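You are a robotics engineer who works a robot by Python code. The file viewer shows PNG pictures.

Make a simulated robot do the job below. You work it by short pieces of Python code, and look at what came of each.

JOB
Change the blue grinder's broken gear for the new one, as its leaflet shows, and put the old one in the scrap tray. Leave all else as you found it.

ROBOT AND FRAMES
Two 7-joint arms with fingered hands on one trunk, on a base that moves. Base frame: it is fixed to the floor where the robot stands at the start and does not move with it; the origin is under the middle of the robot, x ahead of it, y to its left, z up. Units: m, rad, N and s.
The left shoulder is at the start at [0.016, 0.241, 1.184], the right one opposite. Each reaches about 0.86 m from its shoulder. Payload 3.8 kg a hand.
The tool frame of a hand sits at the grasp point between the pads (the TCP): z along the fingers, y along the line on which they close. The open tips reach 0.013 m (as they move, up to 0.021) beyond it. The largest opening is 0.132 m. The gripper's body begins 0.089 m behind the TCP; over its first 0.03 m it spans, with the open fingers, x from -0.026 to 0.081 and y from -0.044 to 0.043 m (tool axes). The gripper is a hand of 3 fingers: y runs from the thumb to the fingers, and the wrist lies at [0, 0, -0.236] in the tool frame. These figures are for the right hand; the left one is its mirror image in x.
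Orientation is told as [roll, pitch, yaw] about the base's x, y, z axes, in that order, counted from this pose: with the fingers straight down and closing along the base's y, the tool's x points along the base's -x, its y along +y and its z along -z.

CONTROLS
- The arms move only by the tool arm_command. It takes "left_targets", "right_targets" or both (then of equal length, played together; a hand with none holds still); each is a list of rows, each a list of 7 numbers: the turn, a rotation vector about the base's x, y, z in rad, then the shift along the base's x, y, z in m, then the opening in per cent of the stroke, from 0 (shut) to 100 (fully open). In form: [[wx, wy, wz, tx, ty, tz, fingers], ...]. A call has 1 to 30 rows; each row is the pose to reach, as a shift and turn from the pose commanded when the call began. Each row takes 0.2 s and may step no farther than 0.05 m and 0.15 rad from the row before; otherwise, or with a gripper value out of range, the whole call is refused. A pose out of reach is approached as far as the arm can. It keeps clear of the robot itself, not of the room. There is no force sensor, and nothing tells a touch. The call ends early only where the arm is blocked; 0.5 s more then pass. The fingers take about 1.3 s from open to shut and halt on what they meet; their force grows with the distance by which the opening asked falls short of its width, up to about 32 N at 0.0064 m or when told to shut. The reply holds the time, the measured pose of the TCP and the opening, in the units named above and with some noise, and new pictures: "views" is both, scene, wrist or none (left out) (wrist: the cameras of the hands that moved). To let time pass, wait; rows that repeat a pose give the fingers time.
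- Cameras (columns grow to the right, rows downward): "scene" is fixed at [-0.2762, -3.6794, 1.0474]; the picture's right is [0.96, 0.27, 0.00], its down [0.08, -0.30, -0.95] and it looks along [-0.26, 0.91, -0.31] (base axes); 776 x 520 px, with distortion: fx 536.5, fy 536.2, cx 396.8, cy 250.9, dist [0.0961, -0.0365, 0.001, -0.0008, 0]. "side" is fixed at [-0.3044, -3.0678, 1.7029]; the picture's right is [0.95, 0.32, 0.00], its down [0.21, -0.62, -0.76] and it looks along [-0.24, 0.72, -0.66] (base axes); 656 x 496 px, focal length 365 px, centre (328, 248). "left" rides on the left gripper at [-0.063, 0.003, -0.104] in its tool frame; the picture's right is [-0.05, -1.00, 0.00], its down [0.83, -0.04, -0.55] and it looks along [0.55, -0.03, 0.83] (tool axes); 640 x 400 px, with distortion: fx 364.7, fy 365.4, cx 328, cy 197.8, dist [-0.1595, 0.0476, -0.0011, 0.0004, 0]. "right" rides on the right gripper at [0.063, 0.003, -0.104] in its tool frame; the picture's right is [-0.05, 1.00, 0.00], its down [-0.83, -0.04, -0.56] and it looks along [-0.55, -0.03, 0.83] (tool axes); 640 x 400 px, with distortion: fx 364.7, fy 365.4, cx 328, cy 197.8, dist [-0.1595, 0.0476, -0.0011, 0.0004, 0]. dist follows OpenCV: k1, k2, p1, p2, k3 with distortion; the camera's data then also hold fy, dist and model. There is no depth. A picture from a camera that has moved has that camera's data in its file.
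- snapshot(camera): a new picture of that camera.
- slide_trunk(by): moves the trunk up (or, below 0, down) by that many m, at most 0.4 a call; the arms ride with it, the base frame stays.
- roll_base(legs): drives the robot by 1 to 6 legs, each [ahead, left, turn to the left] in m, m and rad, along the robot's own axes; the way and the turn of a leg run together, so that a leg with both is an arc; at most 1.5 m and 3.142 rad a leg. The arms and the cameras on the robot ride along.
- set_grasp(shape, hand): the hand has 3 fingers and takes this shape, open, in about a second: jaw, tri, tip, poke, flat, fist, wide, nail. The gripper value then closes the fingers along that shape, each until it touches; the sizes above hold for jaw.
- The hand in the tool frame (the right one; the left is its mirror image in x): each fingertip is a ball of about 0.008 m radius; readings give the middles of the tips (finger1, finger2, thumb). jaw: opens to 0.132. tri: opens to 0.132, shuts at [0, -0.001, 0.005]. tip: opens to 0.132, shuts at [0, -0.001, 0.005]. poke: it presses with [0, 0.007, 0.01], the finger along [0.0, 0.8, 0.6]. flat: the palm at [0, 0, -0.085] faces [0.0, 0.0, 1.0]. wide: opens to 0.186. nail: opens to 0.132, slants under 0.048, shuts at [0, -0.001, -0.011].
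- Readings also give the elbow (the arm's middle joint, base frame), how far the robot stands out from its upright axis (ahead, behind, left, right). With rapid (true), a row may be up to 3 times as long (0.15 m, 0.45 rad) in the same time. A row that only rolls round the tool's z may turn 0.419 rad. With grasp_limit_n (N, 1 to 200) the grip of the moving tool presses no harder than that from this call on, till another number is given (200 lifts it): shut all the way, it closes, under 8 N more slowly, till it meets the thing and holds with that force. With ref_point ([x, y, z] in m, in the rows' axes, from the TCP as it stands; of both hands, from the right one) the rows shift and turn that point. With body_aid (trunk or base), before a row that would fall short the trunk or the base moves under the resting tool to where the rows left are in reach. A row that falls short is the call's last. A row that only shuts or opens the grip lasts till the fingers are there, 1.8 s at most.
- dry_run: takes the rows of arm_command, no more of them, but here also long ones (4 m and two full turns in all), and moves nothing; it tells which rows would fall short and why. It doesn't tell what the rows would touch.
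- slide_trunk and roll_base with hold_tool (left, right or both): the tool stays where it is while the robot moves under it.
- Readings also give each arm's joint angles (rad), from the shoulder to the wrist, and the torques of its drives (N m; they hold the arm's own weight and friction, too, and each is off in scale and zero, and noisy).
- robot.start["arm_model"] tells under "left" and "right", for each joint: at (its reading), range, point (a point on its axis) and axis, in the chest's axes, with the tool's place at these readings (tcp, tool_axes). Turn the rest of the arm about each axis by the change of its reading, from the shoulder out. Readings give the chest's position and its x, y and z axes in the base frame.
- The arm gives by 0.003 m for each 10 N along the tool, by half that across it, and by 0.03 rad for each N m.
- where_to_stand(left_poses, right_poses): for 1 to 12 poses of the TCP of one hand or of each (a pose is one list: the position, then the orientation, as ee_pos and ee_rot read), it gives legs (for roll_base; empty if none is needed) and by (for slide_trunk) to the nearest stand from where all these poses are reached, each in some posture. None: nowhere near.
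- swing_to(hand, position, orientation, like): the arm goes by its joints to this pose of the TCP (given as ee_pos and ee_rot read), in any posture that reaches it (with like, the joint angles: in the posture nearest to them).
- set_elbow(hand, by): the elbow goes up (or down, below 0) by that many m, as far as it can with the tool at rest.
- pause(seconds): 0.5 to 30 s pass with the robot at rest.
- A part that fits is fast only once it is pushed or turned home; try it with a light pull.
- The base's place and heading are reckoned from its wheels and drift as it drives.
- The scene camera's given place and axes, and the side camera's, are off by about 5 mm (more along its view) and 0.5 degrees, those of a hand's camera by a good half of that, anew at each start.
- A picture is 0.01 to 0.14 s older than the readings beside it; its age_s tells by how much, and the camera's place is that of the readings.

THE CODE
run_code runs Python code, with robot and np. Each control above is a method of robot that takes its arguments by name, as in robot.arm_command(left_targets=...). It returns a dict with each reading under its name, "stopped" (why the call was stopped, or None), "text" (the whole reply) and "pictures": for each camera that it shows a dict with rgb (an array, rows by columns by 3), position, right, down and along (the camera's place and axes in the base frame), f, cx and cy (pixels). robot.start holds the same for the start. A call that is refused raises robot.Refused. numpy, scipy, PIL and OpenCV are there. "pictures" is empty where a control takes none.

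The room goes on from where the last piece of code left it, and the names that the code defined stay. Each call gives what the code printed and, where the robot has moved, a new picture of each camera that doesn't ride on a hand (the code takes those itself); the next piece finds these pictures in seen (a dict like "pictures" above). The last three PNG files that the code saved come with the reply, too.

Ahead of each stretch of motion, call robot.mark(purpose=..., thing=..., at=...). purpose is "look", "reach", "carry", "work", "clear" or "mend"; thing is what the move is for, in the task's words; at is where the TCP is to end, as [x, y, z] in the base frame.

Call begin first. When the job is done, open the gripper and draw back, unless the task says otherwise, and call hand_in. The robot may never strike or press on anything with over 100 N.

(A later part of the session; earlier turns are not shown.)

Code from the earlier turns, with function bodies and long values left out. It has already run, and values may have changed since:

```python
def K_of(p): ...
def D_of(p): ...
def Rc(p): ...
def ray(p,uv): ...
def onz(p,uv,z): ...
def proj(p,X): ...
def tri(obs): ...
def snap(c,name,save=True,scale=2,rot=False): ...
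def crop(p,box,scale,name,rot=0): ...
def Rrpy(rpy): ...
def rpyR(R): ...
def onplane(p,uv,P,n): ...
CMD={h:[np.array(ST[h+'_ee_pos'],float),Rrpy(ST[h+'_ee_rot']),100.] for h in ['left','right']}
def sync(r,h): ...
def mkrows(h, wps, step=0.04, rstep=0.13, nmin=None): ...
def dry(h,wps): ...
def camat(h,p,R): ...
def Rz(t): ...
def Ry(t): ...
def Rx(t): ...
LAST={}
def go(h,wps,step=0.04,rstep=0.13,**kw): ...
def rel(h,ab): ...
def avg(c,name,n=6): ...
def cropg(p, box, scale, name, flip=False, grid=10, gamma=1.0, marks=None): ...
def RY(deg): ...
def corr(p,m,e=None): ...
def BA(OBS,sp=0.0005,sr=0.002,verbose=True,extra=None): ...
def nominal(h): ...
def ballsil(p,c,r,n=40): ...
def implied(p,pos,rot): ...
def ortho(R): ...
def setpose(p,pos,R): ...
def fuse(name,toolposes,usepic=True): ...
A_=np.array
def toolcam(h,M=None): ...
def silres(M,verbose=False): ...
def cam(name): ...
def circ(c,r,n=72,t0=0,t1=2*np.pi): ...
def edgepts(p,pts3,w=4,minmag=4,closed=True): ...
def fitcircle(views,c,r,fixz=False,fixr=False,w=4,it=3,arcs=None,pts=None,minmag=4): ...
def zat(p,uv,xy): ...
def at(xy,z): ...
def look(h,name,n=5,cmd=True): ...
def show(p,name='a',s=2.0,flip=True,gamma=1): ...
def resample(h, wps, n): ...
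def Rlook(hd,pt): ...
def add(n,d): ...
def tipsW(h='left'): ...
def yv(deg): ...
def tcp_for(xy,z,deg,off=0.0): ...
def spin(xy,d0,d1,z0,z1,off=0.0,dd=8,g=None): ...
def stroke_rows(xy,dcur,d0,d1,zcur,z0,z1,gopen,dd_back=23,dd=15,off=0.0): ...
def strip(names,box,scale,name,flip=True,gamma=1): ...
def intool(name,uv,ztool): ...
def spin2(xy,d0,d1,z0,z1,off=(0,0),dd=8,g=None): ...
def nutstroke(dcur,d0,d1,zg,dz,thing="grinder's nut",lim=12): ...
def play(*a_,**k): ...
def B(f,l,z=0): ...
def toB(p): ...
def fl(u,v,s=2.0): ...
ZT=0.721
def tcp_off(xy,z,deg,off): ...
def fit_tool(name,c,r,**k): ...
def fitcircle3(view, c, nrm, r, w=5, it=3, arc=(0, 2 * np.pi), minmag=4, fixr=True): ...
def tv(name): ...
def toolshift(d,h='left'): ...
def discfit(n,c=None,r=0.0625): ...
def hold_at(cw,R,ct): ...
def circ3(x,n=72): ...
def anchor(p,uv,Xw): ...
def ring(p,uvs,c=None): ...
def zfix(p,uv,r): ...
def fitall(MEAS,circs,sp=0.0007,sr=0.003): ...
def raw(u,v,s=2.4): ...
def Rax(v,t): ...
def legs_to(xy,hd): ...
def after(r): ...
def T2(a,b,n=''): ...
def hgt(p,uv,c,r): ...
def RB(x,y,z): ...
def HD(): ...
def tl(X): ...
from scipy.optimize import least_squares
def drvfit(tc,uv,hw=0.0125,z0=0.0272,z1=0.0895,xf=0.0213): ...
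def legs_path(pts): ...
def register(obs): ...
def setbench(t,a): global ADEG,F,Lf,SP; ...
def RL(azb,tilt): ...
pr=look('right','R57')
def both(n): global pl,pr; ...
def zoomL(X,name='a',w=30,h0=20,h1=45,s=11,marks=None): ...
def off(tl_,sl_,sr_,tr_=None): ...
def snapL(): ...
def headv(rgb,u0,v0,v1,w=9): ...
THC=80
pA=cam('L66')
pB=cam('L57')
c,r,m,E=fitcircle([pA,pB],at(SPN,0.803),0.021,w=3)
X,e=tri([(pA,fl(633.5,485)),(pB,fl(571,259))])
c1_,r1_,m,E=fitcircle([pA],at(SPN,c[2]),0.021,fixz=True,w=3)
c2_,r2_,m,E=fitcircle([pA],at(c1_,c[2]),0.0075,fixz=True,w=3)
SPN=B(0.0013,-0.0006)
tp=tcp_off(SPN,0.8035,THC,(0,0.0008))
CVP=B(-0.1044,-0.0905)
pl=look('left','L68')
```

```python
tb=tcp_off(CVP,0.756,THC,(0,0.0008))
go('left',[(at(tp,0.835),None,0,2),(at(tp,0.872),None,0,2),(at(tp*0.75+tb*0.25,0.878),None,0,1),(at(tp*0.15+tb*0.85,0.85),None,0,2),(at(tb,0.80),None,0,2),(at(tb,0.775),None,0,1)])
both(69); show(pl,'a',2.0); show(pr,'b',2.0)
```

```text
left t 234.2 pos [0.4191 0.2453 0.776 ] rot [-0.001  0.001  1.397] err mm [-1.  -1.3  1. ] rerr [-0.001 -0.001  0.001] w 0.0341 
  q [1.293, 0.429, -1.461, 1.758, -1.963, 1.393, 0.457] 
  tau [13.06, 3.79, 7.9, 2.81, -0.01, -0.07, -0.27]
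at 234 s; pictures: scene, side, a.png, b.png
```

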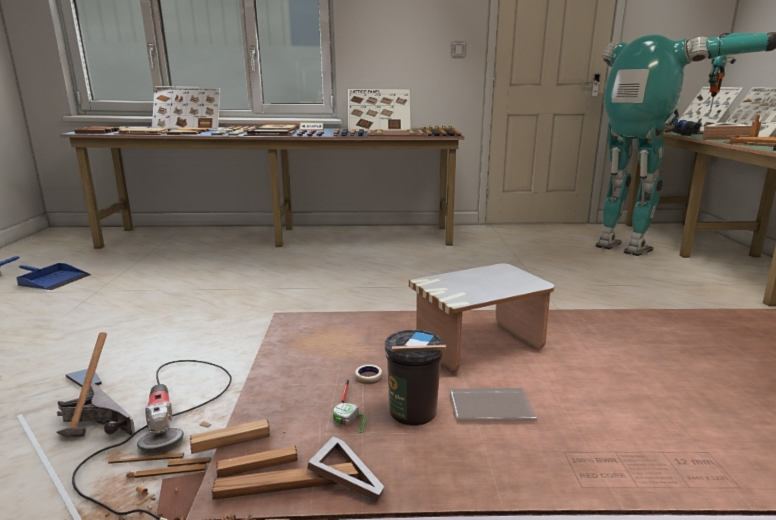

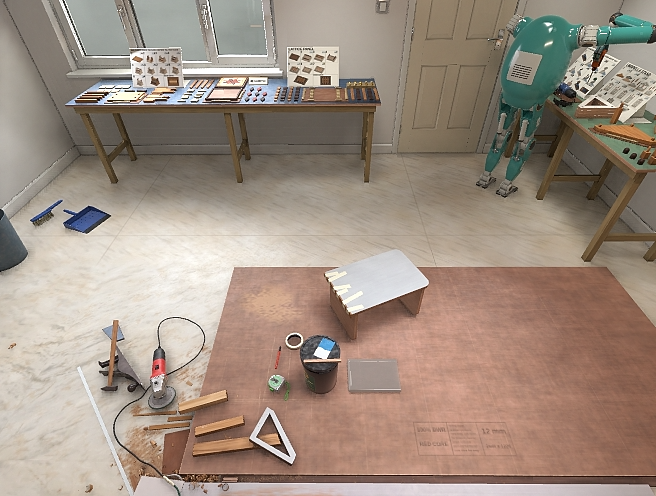

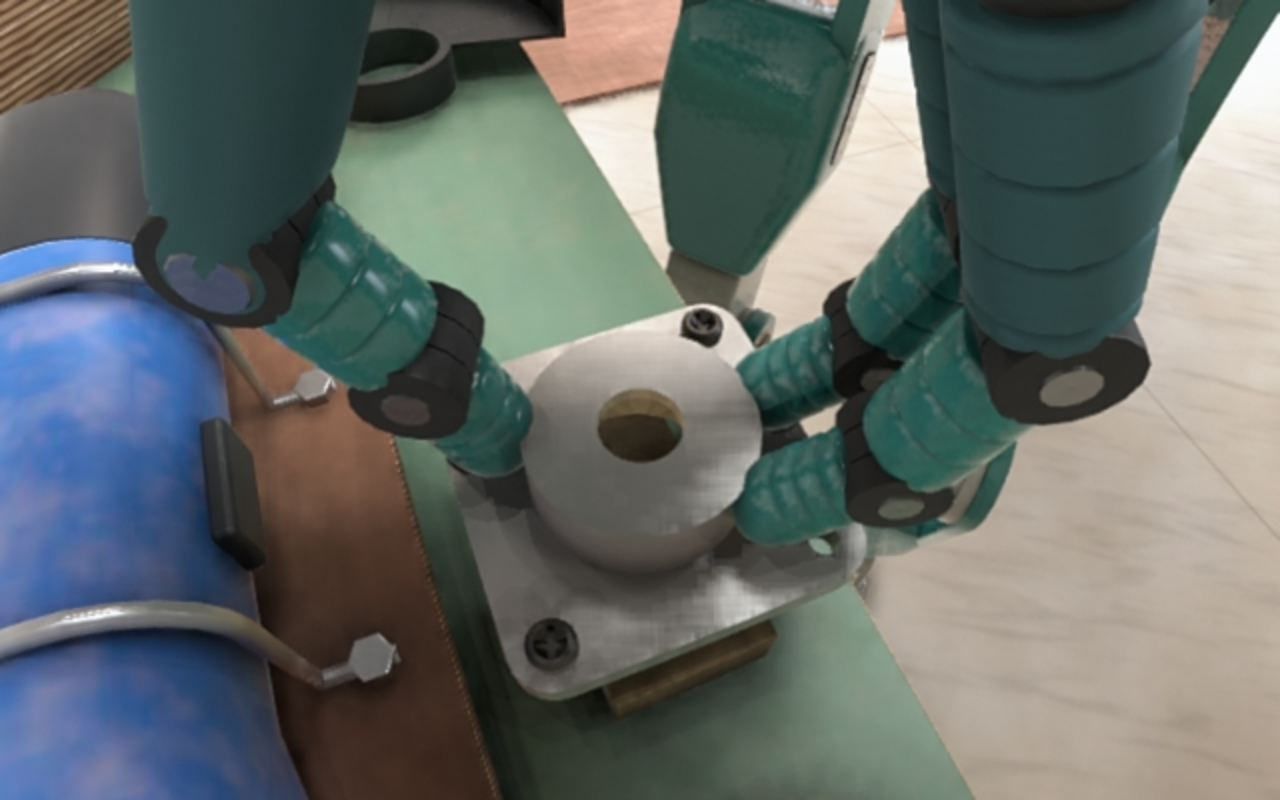

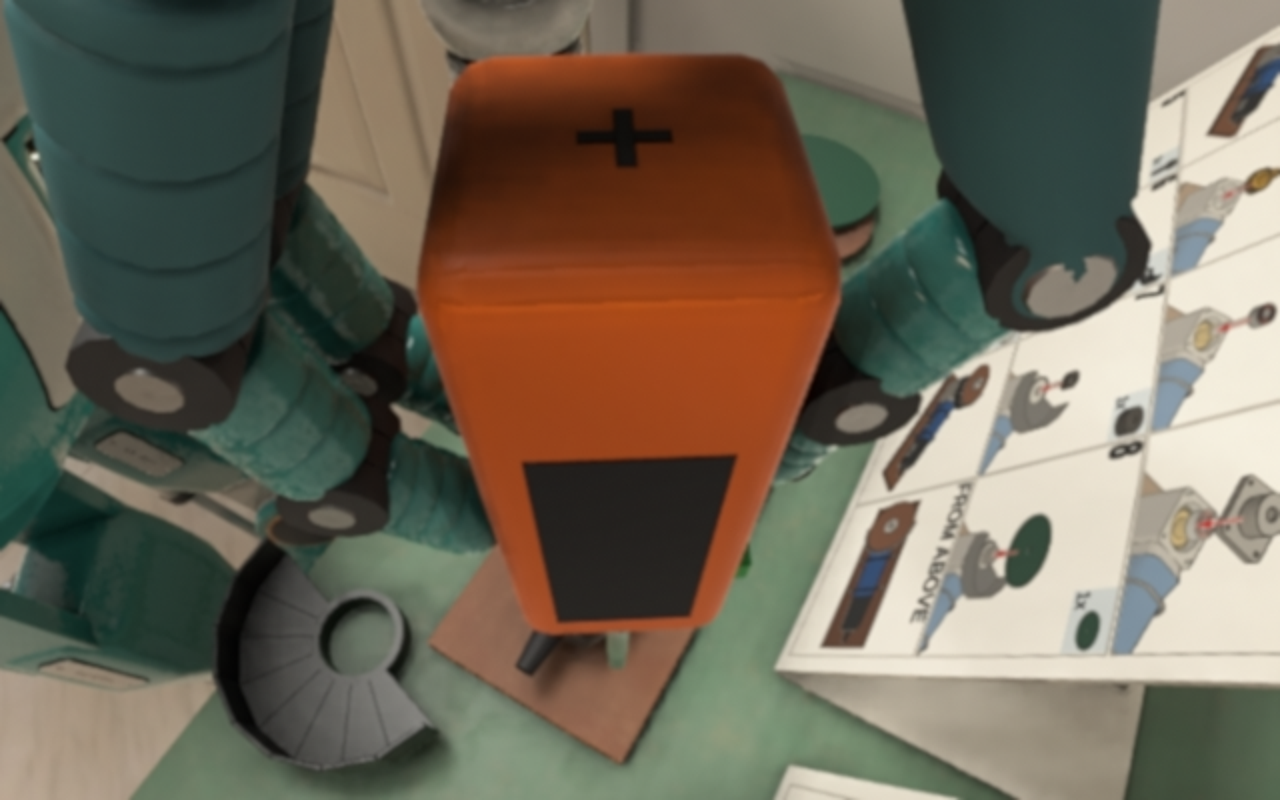

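```python
print([np.round(toB(onz(pl,fl(*u),ZT)),4) for u in[(617,716),(773,654)]],[np.round(toB(onz(pl,fl(*u),0.775-0.012)),4) for u in[(551,643),(702,323)]])
go('left',[(at(tb,0.762),None,0,1),(at(tb,0.7555),None,0,2)])
pl=look('left','L70'); show(pl,'a',2.0); print(LAST['left_fingertips'])
```

```text
[array([-0.0871, -0.0561,  0.721 ]), array([-0.1238, -0.0546,  0.721 ])] [array([-0.079, -0.064,  0.763]), array([-0.1316, -0.1153,  0.763 ])]
left t 235.0 pos [0.4204 0.2456 0.7585] rot [-0.002  0.001  1.397] err mm [ 0.3 -1.   3. ] rerr [-0.001 -0.002  0.001] w 0.0339 
  q [1.269, 0.412, -1.482, 1.723, -1.993, 1.367, 0.445] 
  tau [11.92, 3.43, 6.15, 2.84, 0.15, -0.1, -0.15]
[[-0.0124, 0.0249, 0.0043], [0.0115, 0.0254, 0.0054], [-0.0005, -0.0249, 0.0042]]
at 235 s; pictures: scene, side, a.png
```

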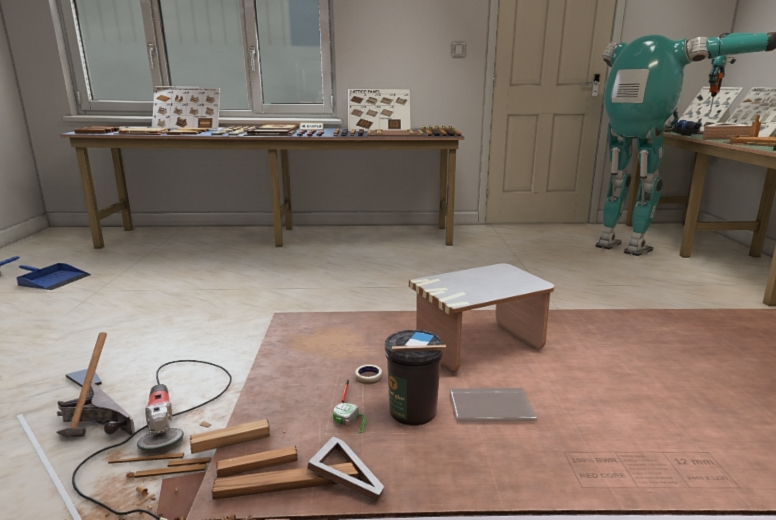

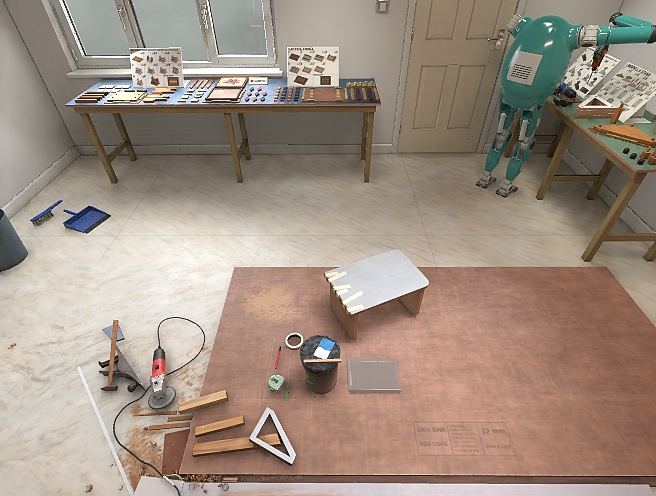

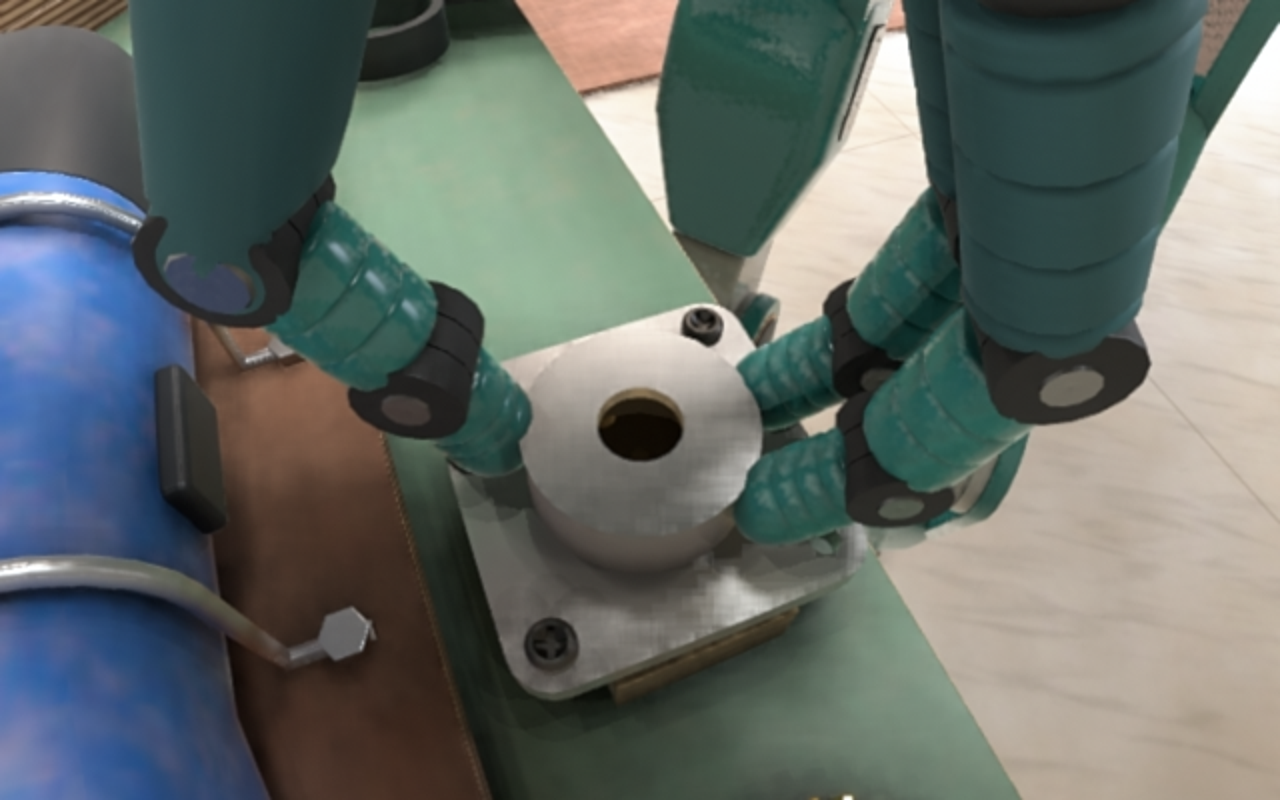

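```python
COVERPARK=[CMD['left'][0].copy(),CMD['left'][1].copy()]
robot.mark(purpose='clear',thing="grinder's cover",at=list(map(float,at(tb,0.80))))
go('left',[(at(tb,0.7565),None,36,1)],quiet=True)
robot.mark(purpose='reach',thing="grinder's bearing",at=list(map(float,at(SPN,0.80))))
go('left',[(at(tb,0.79),None,40,1),(at(tp*0.25+tb*0.75,0.85),RY(THC+10),44,2),(at(tp*0.7+tb*0.3,0.868),RY(THC+20),44,2),(at(SPN,0.86),RY(THC+25),44,1)])
pl=look('left','L71'); show(pl,'a',2.0); cropg(pl,(235,5,405,190),5.5,'b',flip=True,grid=20)
```

```text
left t 237.4 pos [0.4971 0.3607 0.8628] rot [0.001 0.004 1.83 ] err mm [ 0.2 -1.1  2.8] rerr [-0.004 -0.    -0.003] w 0.0569 
  q [1.456, 0.394, -1.276, 1.319, -1.761, 1.489, 0.475] 
  tau [15.48, 5.37, 7.66, 1.77, 0.02, -0.04, -0.13]
at 237 s; pictures: scene, side, a.png, b.png
```

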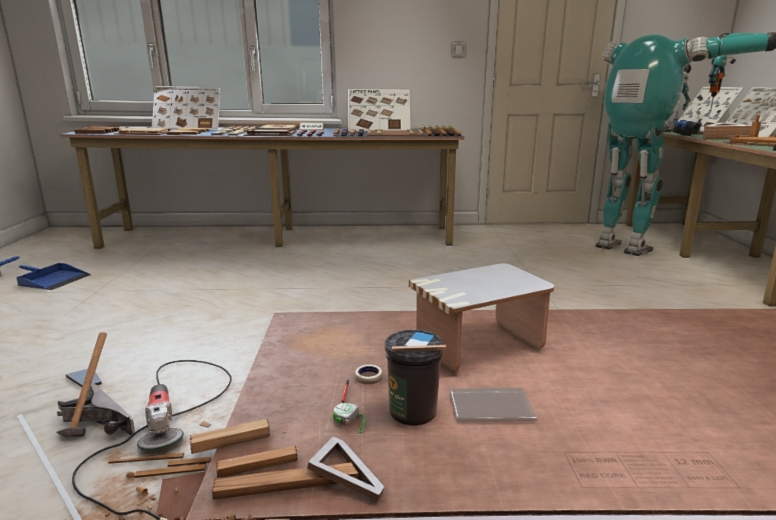

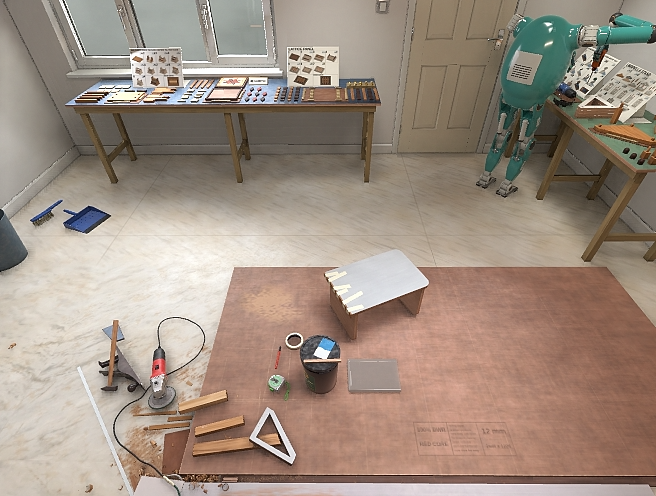

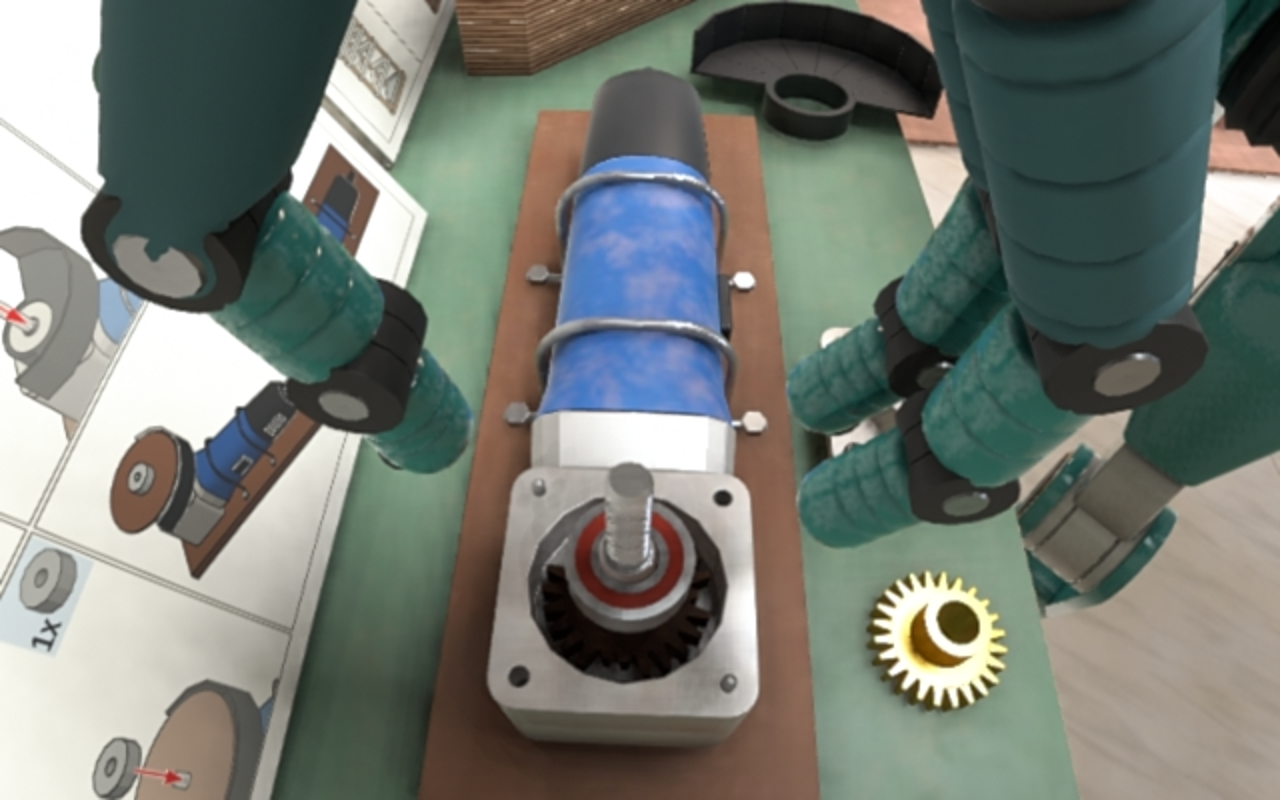

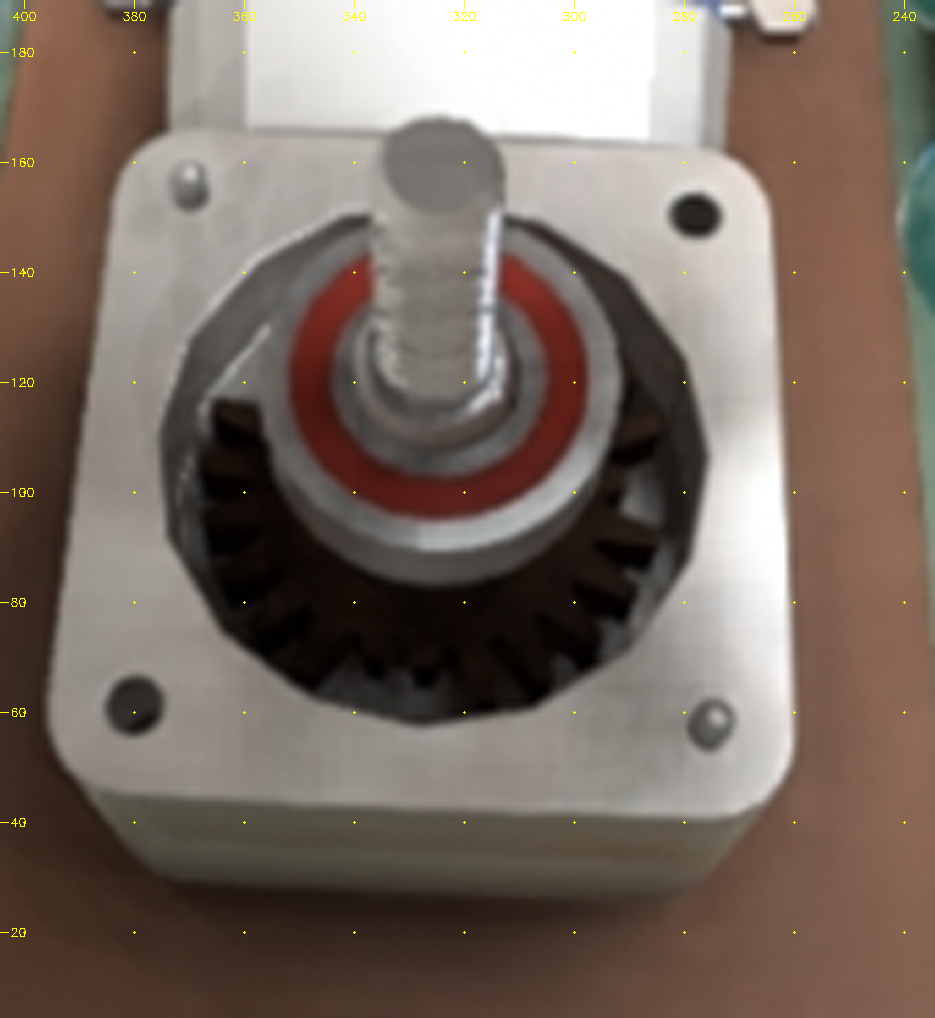

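```python
sp=onz(pl,(324,159.5),0.8397); print('spindle',toB(sp))
for z in(0.781,0.783,0.785):
    a_=onz(pl,(379.7,61.3),z); b_=onz(pl,(278,150.3),z); print(z,toB(a_),toB(b_),np.linalg.norm(a_-b_),toB((a_+b_)/2))
def ring2(p,uvs,c,z0=0.79,r0=0.02):
    def f(x): return [(np.linalg.norm(onz(p,uv,x[0])[:2]-c[:2])-x[1])*1000 for uv in uvs]
    s=least_squares(f,[z0,r0],x_scale=0.001); return np.round(s.x,4),np.round(s.fun,2)
print('red outer',ring2(pl,[(351.7,121),(297.5,119),(325,95),(342,140.5),(308,139)],sp,0.8,0.013))
print('brg outer',ring2(pl,[(357,120),(291.3,119),(325.5,89.2),(345,144),(303,143)],sp,0.8,0.016))
print('cavity',ring2(pl,[(375,107),(275.7,106),(327.5,57.3),(346,64),(306,61),(360,140),(290,139)],sp,0.783,0.027))
print('teeth',ring2(pl,[(365.3,115),(367.5,105),(284.5,91),(284.3,111),(316.5,61),(357,73),(296,72)],sp,0.775,0.024))
print('brg bottom',hgt(pl,(325.5,83),sp,0.016))
cropg(pl,(270,50,385,160),8,'a',flip=True,grid=20,gamma=0.45)
```

```text
spindle [ 0.0007 -0.001   0.8397]
0.781 [0.0272 0.0249 0.781 ] [-0.0253 -0.0271  0.781 ] 0.07393346801693339 [ 0.001  -0.0011  0.781 ]
0.783 [0.027  0.0253 0.783 ] [-0.0251 -0.0261  0.783 ] 0.07314153270647271 [ 0.0009 -0.0004  0.783 ]
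0.785 [0.0267 0.0258 0.785 ] [-0.0248 -0.0251  0.785 ] 0.0723495973960119 [0.0009 0.0004 0.785 ]
red outer (array([0.7996, 0.0132]), array([-0.08,  0.21, -0.06,  0.29, -0.37]))
brg outer (array([0.7998, 0.016 ]), array([-0.34,  0.39, -0.02, -0.14,  0.1 ]))
cavity (array([0.7819, 0.0265]), array([ 0.01, -0.15,  0.41, -0.69,  0.32,  0.13, -0.04]))
teeth (array([0.7731, 0.0234]), array([ 0.09, -0.01, -0.18, -0.  ,  0.01,  0.32, -0.24]))
brg bottom [np.float64(0.7895), np.float64(0.6794)]
at 237 s; pictures: a.png
```

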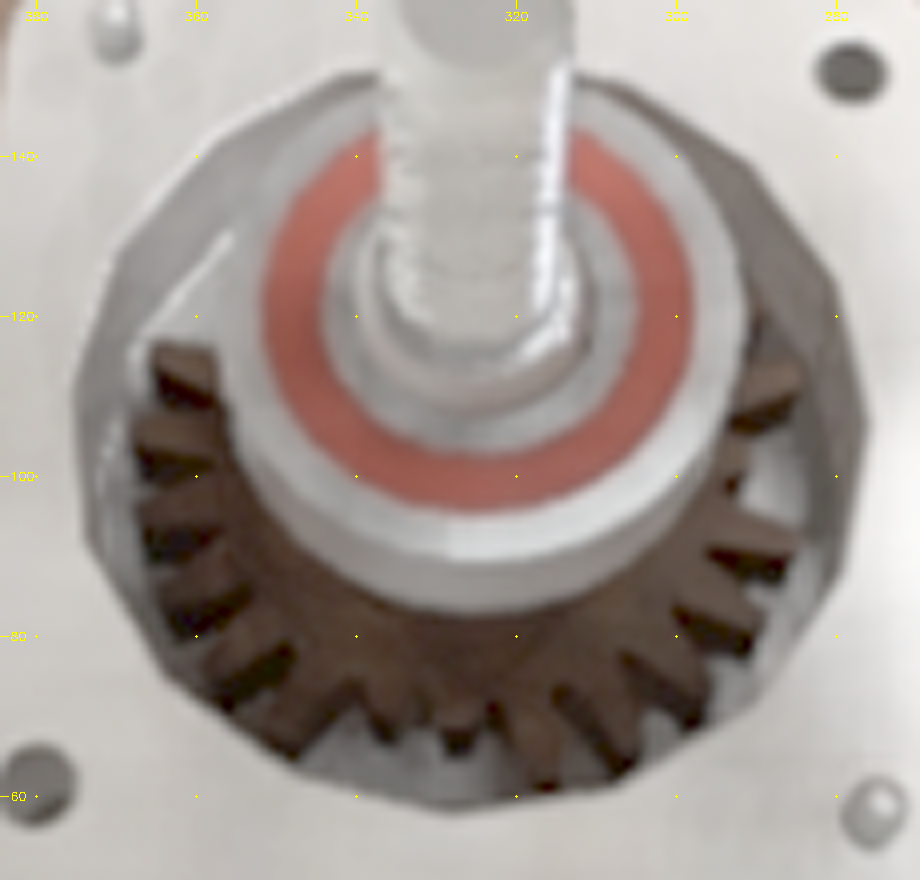

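```python
SPN=B(0.0010,-0.0007); TH=105
tp=tcp_off(SPN,0.8013,TH,(0,0.0011))
go('left',[(at(tp,0.82),None,36,1),(tp,None,32,2)])
go('left',[(None,None,0,1),(None,None,0,2)],grasp_limit_n=9)
print(LAST['left_fingertips'])
BRGGRIP=[CMD['left'][0].copy(),CMD['left'][1].copy()]
pA=look('left','L72')
robot.mark(purpose='carry',thing="grinder's bearing",at=list(map(float,at(CVP,0.771))))
go('left',[(at(tp,0.8045),None,0,1),(at(tp,0.815),None,0,2)])
pl=look('left','L73'); show(pA,'a',2.0); show(pl,'b',2.0); print(LAST['left_fingertips'])
```

```text
left t 238.4 pos [0.4964 0.3619 0.8039] rot [0.    0.003 1.828] err mm [-1.3 -0.   2.6] rerr [-0.003 -0.001 -0.005] w 0.0414 
  q [1.384, 0.34, -1.33, 1.229, -1.819, 1.398, 0.435] 
  tau [15.38, 4.8, 7.34, 1.11, 0.01, -0.06, -0.23]
left t 239.8 pos [0.4962 0.3621 0.8039] rot [0.    0.003 1.828] err mm [-1.5  0.2  2.6] rerr [-0.003 -0.001 -0.005] w 0.0223 
  q [1.384, 0.342, -1.328, 1.229, -1.819, 1.398, 0.435] 
  tau [15.75, 3.85, 7.39, 0.95, 0.1, 0.01, -0.18]
[[-0.013, 0.0181, 0.005], [0.012, 0.0182, 0.006], [-0.0005, -0.0219, 0.0034]]
left t 240.9 pos [0.4969 0.3622 0.8161] rot [0.    0.003 1.832] err mm [-0.8  0.3  1.1] rerr [-0.003 -0.001 -0.001] w 0.0223 
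  q [1.398, 0.354, -1.319, 1.253, -1.808, 1.417, 0.449] 
  tau [15.94, 3.3, 8.05, 2.13, 0.69, 0.04, -0.19]
[[-0.0122, 0.0163, 0.0047], [0.012, 0.0182, 0.006], [-0.0005, -0.0219, 0.0034]]
at 241 s; pictures: scene, side, a.png, b.png
```

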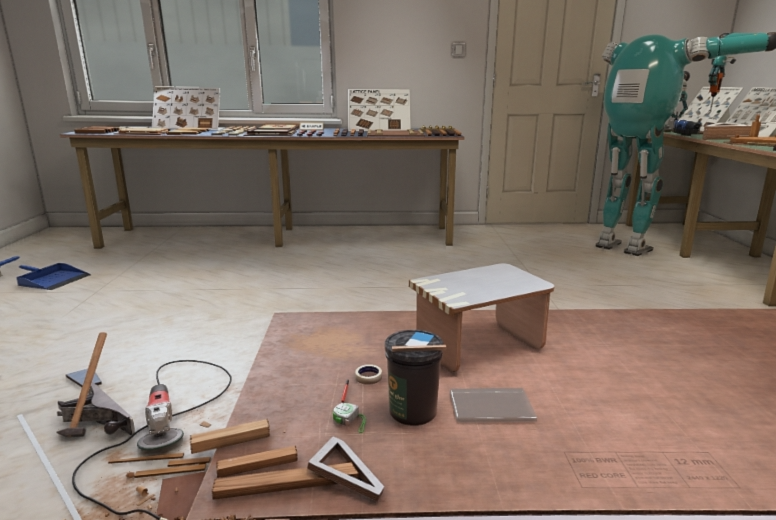

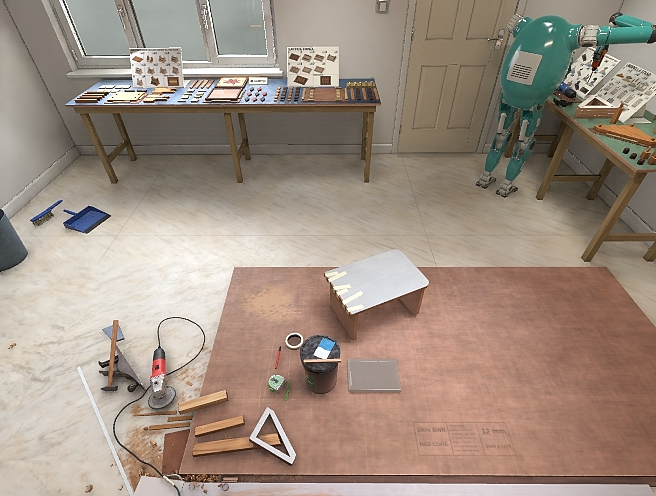

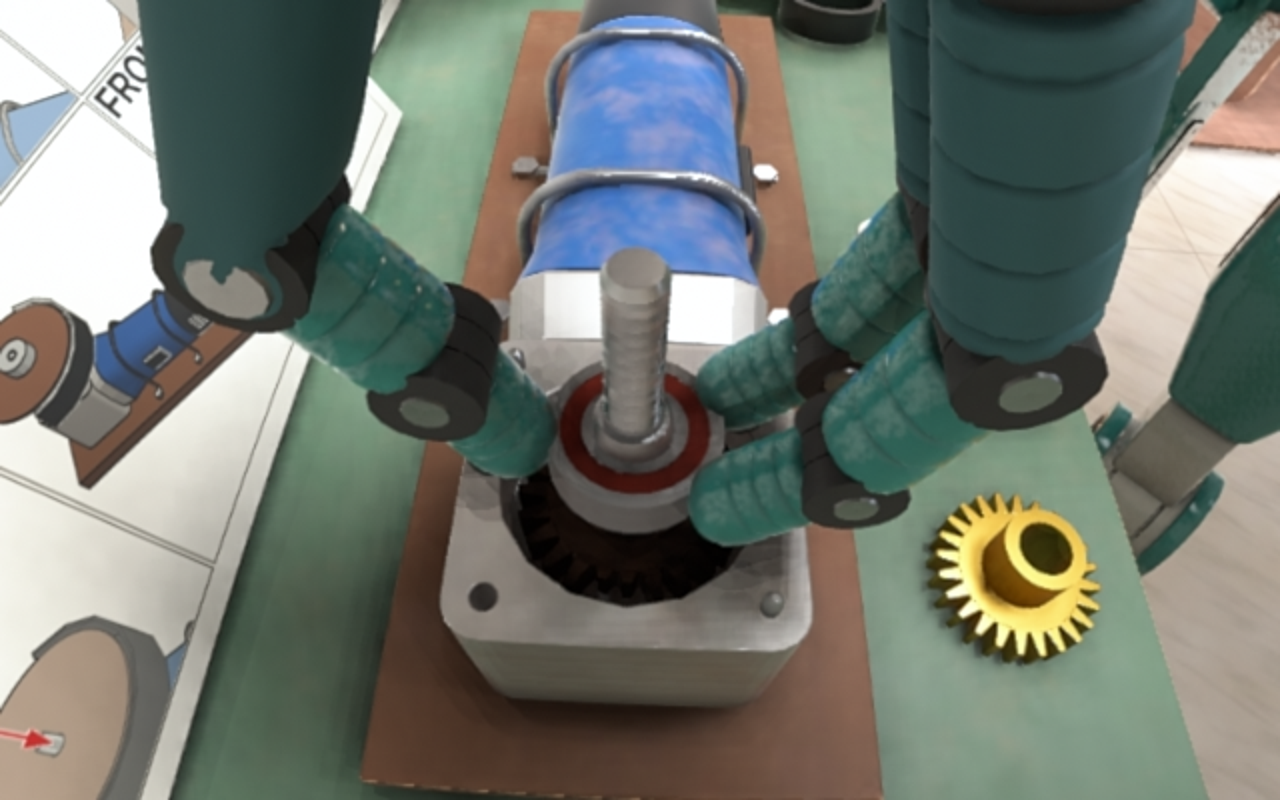

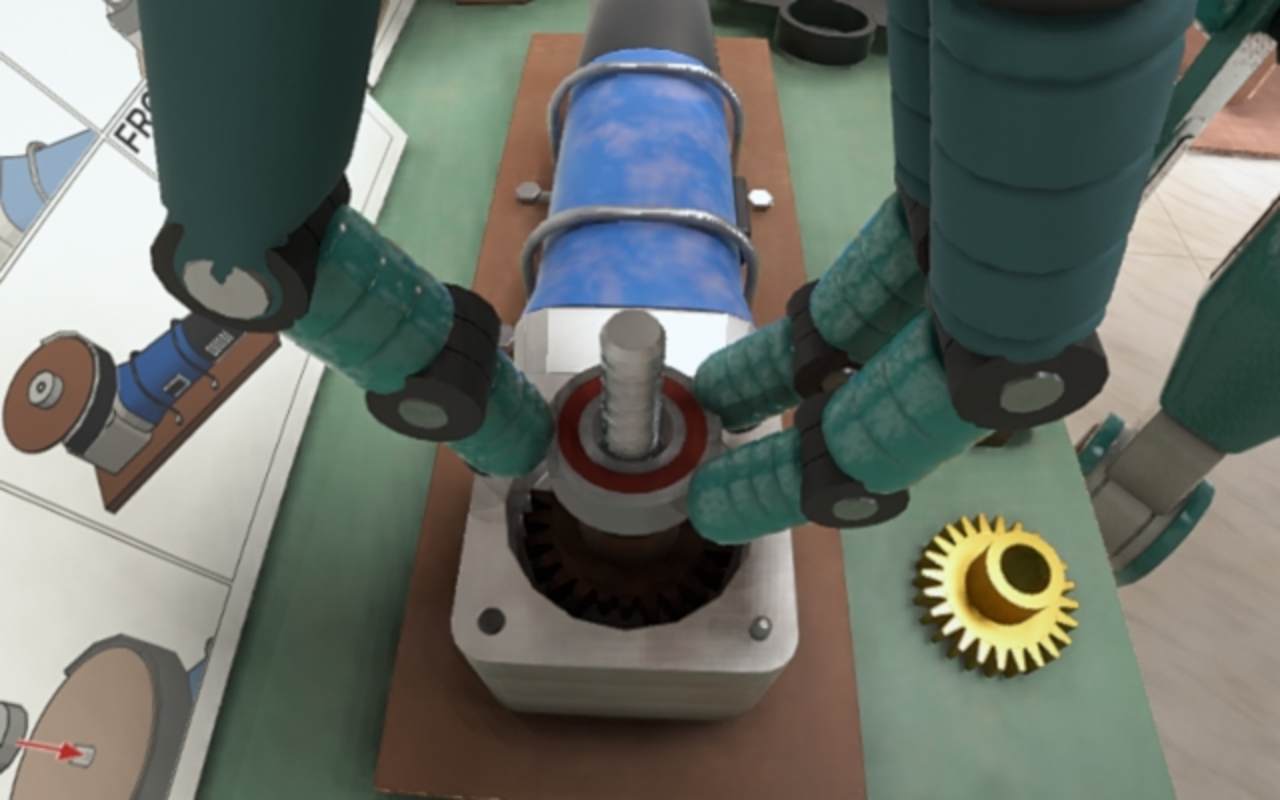

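```python
tb2=tcp_off(CVP,0.7705,TH,(0,0.0005))
go('left',[(at(tp,0.838),None,0,2),(at(tp,0.866),None,0,1),(at(tp*0.72+tb2*0.28,0.868),None,0,1),(at(tp*0.15+tb2*0.85,0.835),None,0,2),(at(tb2,0.79),None,0,2),(at(tb2,0.776),None,0,1)])
pl=look('left','L74'); show(pl,'a',2.0)
```

```text
left t 243.1 pos [0.4204 0.2464 0.7786] rot [0.    0.001 1.828] err mm [ 0.6 -0.5  2.6] rerr [-0.001 -0.    -0.005] w 0.0228 
  q [1.274, 0.424, -1.435, 1.756, -1.977, 1.421, 0.881] 
  tau [12.76, 3.3, 8.12, 2.99, 0.04, -0.06, -0.14]
at 243 s; pictures: scene, side, a.png
```

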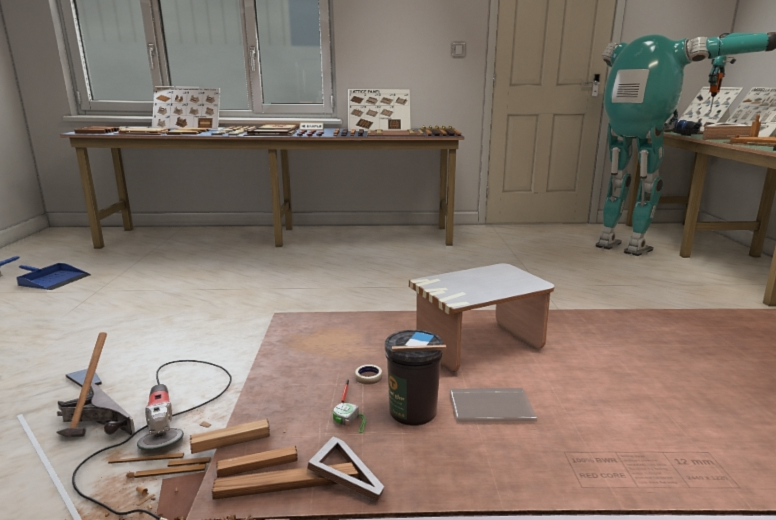

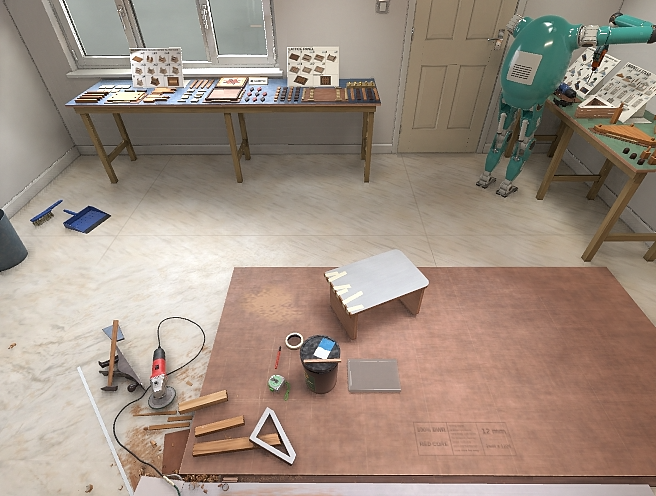

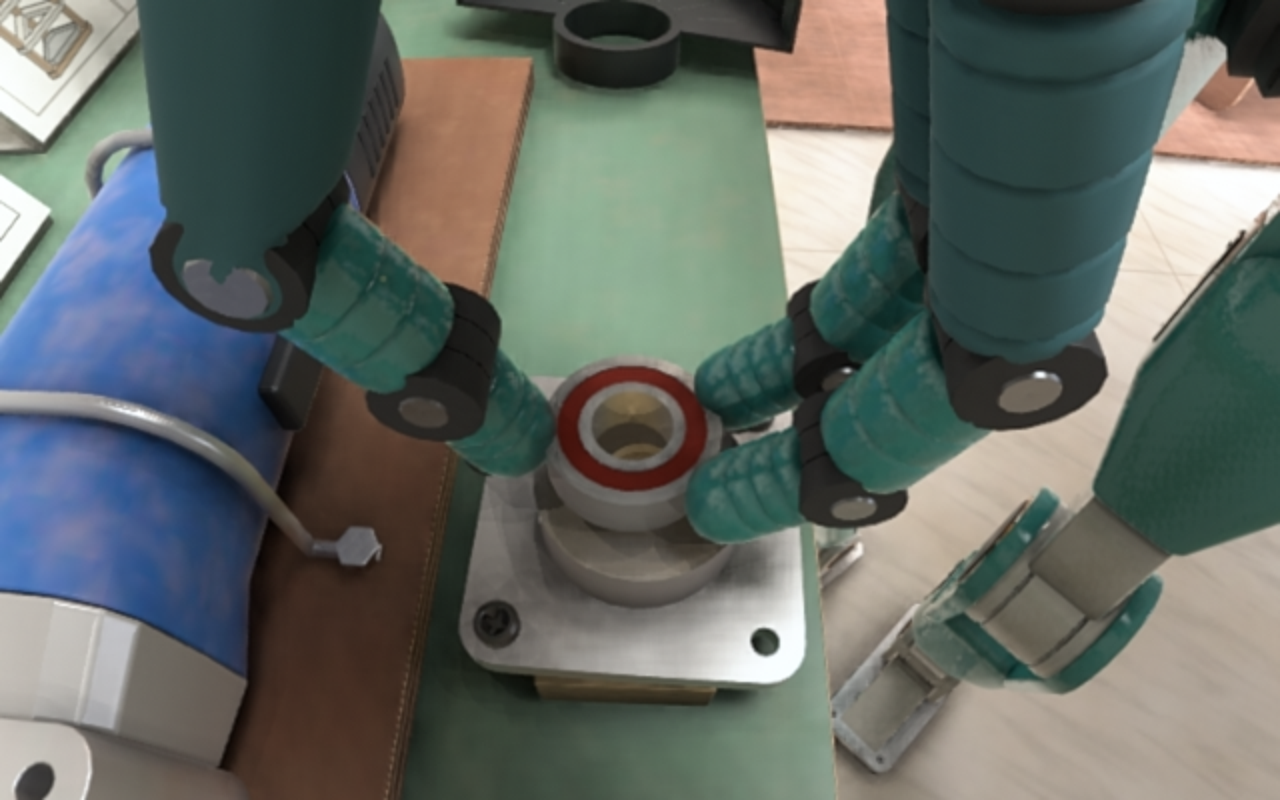

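```python
go('left',[(at(tb2,0.7702),None,0,2)])
BRGPARK=[CMD['left'][0].copy(),CMD['left'][1].copy()]
robot.mark(purpose='clear',thing="grinder's bearing",at=list(map(float,at(tb2,0.80))))
go('left',[(at(tb2,0.771),None,28,1)],quiet=True)
pA=look('left','L75')
tp=tcp_off(SPN,0.794,TH,(0,0.0016))
robot.mark(purpose='reach',thing="broken gear",at=list(map(float,tp)))
go('left',[(at(tb2,0.80),None,30,1),(at(tp*0.25+tb2*0.75,0.85),None,28,2),(at(tp*0.7+tb2*0.3,0.866),None,24,1),(at(tp,0.862),None,22,1),(at(tp,0.81),None,20,3)])
pl=look('left','L76'); show(pA,'a',2.0); show(pl,'b',2.0,gamma=0.7); print(LAST['left_fingertips'])
```

```text
left t 243.9 pos [0.4216 0.2452 0.7713] rot [0.    0.003 1.828] err mm [ 1.8 -1.7  1.1] rerr [-0.003 -0.001 -0.005] w 0.0229 
  q [1.267, 0.417, -1.44, 1.745, -1.984, 1.414, 0.878] 
  tau [12.3, 2.71, 6.72, 1.42, -0.11, -0.15, -0.2]
left t 247.4 pos [0.5014 0.3602 0.8093] rot [0.002 0.003 1.828] err mm [ 3.2 -1.8 -0.7] rerr [-0.003  0.001 -0.005] w 0.0261 
  q [1.4, 0.335, -1.332, 1.225, -1.806, 1.403, 0.438] 
  tau [15.43, 4.86, 7.31, 1.72, -0.09, -0.08, -0.15]
[[-0.0119, 0.0209, 0.0051], [0.0117, 0.0208, 0.0049], [-0.0004, -0.0205, 0.004]]
at 247 s; pictures: scene, side, a.png, b.png
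```

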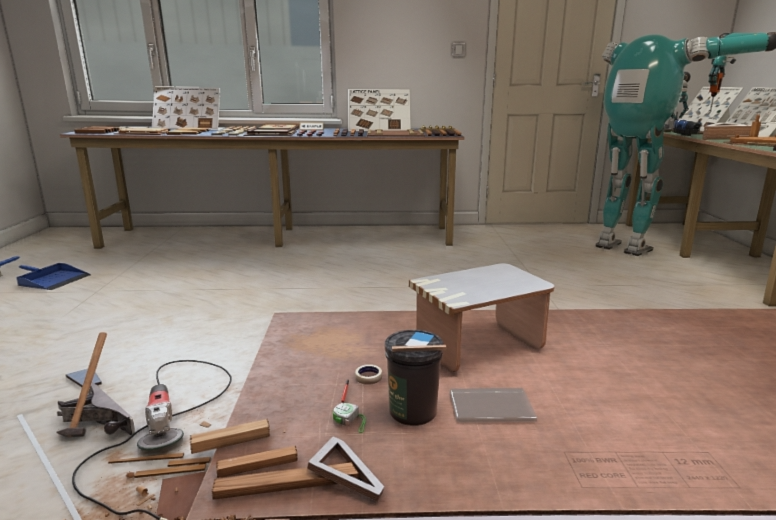

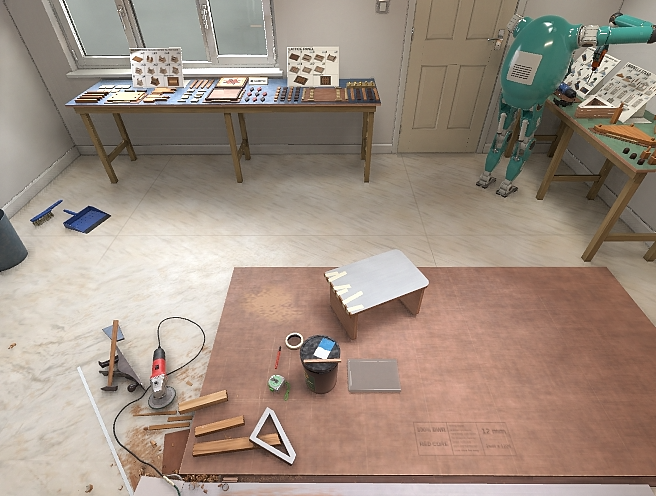

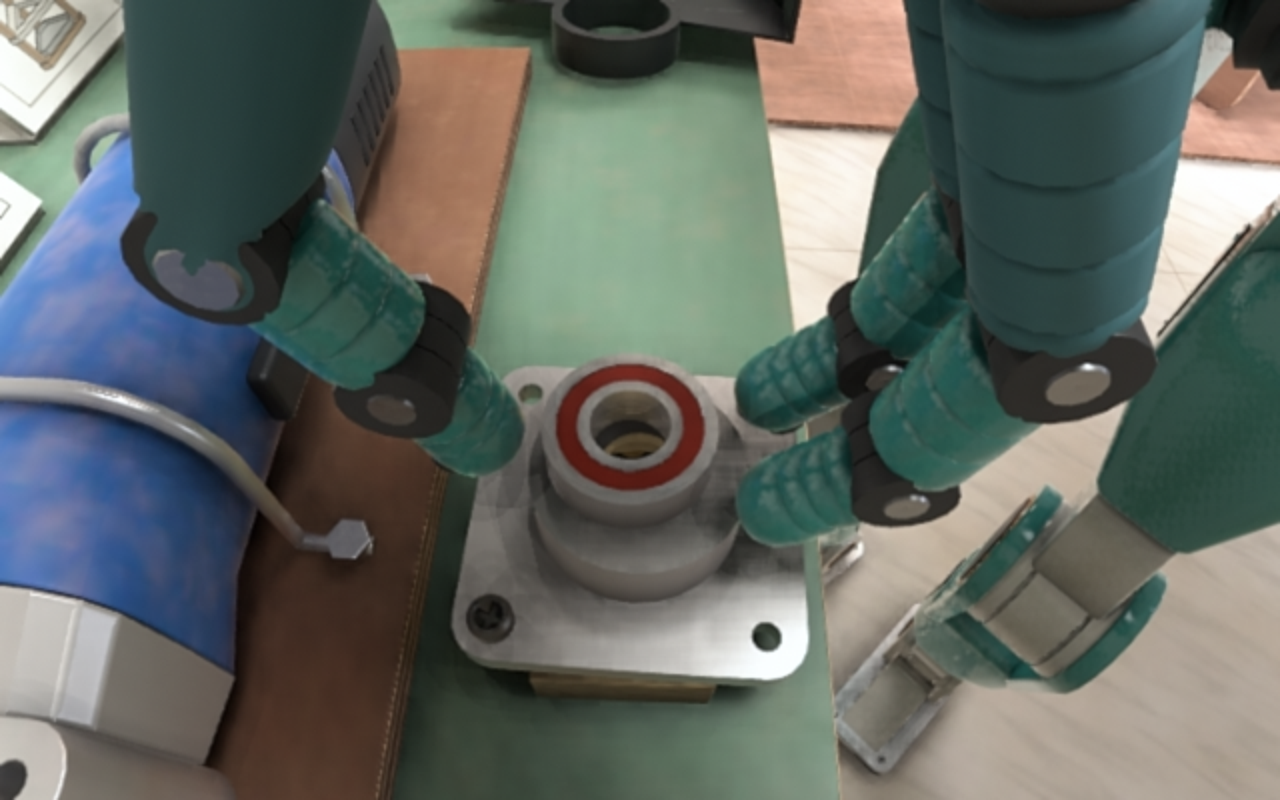

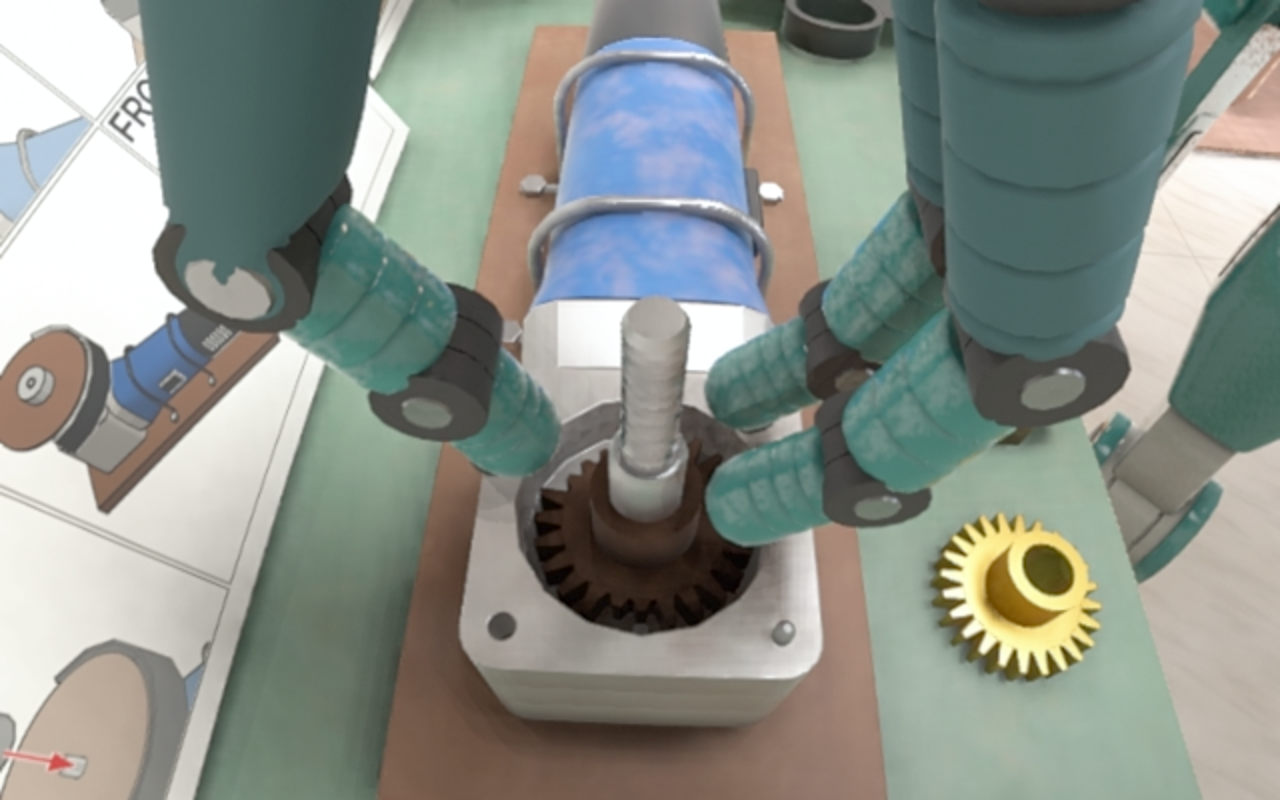

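```python
tc=tv('L76')
def spintool(tc,z0=-0.03):
    c,r,m,E=fitcircle([tc],A_([0,0.003,z0]),0.004,fixr=True,w=4); return c,m
uvs=fl(656,321)
for z in(-0.029,-0.0305,-0.032): print(onplane(tc,uvs,[0,0,z],A_([0,0,1.])))
for z in(0.026,0.0275,0.029):
    a_=onplane(tc,fl(502,626),[0,0,z],A_([0,0,1.])); b_=onplane(tc,fl(783,634),[0,0,z],A_([0,0,1.])); print(z,a_,b_,np.linalg.norm(a_-b_))
sp=onz(pl,uvs,0.8397); print(toB(sp))
cropg(pl,(255,75,385,200),7.5,'a',flip=True,grid=20,gamma=0.45,marks=[proj(pl,circ(at(sp,0.7895),0.011,24)),proj(pl,circ(at(sp,0.782),0.0265,24)),proj(pl,circ(at(sp,0.775),0.011,24))])
```

```text
[-0.0019  0.0033 -0.029 ]
[-0.0031  0.0033 -0.0305]
[-0.0044  0.0033 -0.032 ]
0.026 [-0.0294 -0.0222  0.026 ] [-0.0285  0.0296  0.026 ] 0.05178144059751549
0.0275 [-0.029  -0.0224  0.0275] [-0.028   0.0299  0.0275] 0.05236730742328802
0.029 [-0.0285 -0.0227  0.029 ] [-0.0276  0.0302  0.029 ] 0.052953174249060535
[0.0006 0.     0.8397]
at 247 s; pictures: a.png
```

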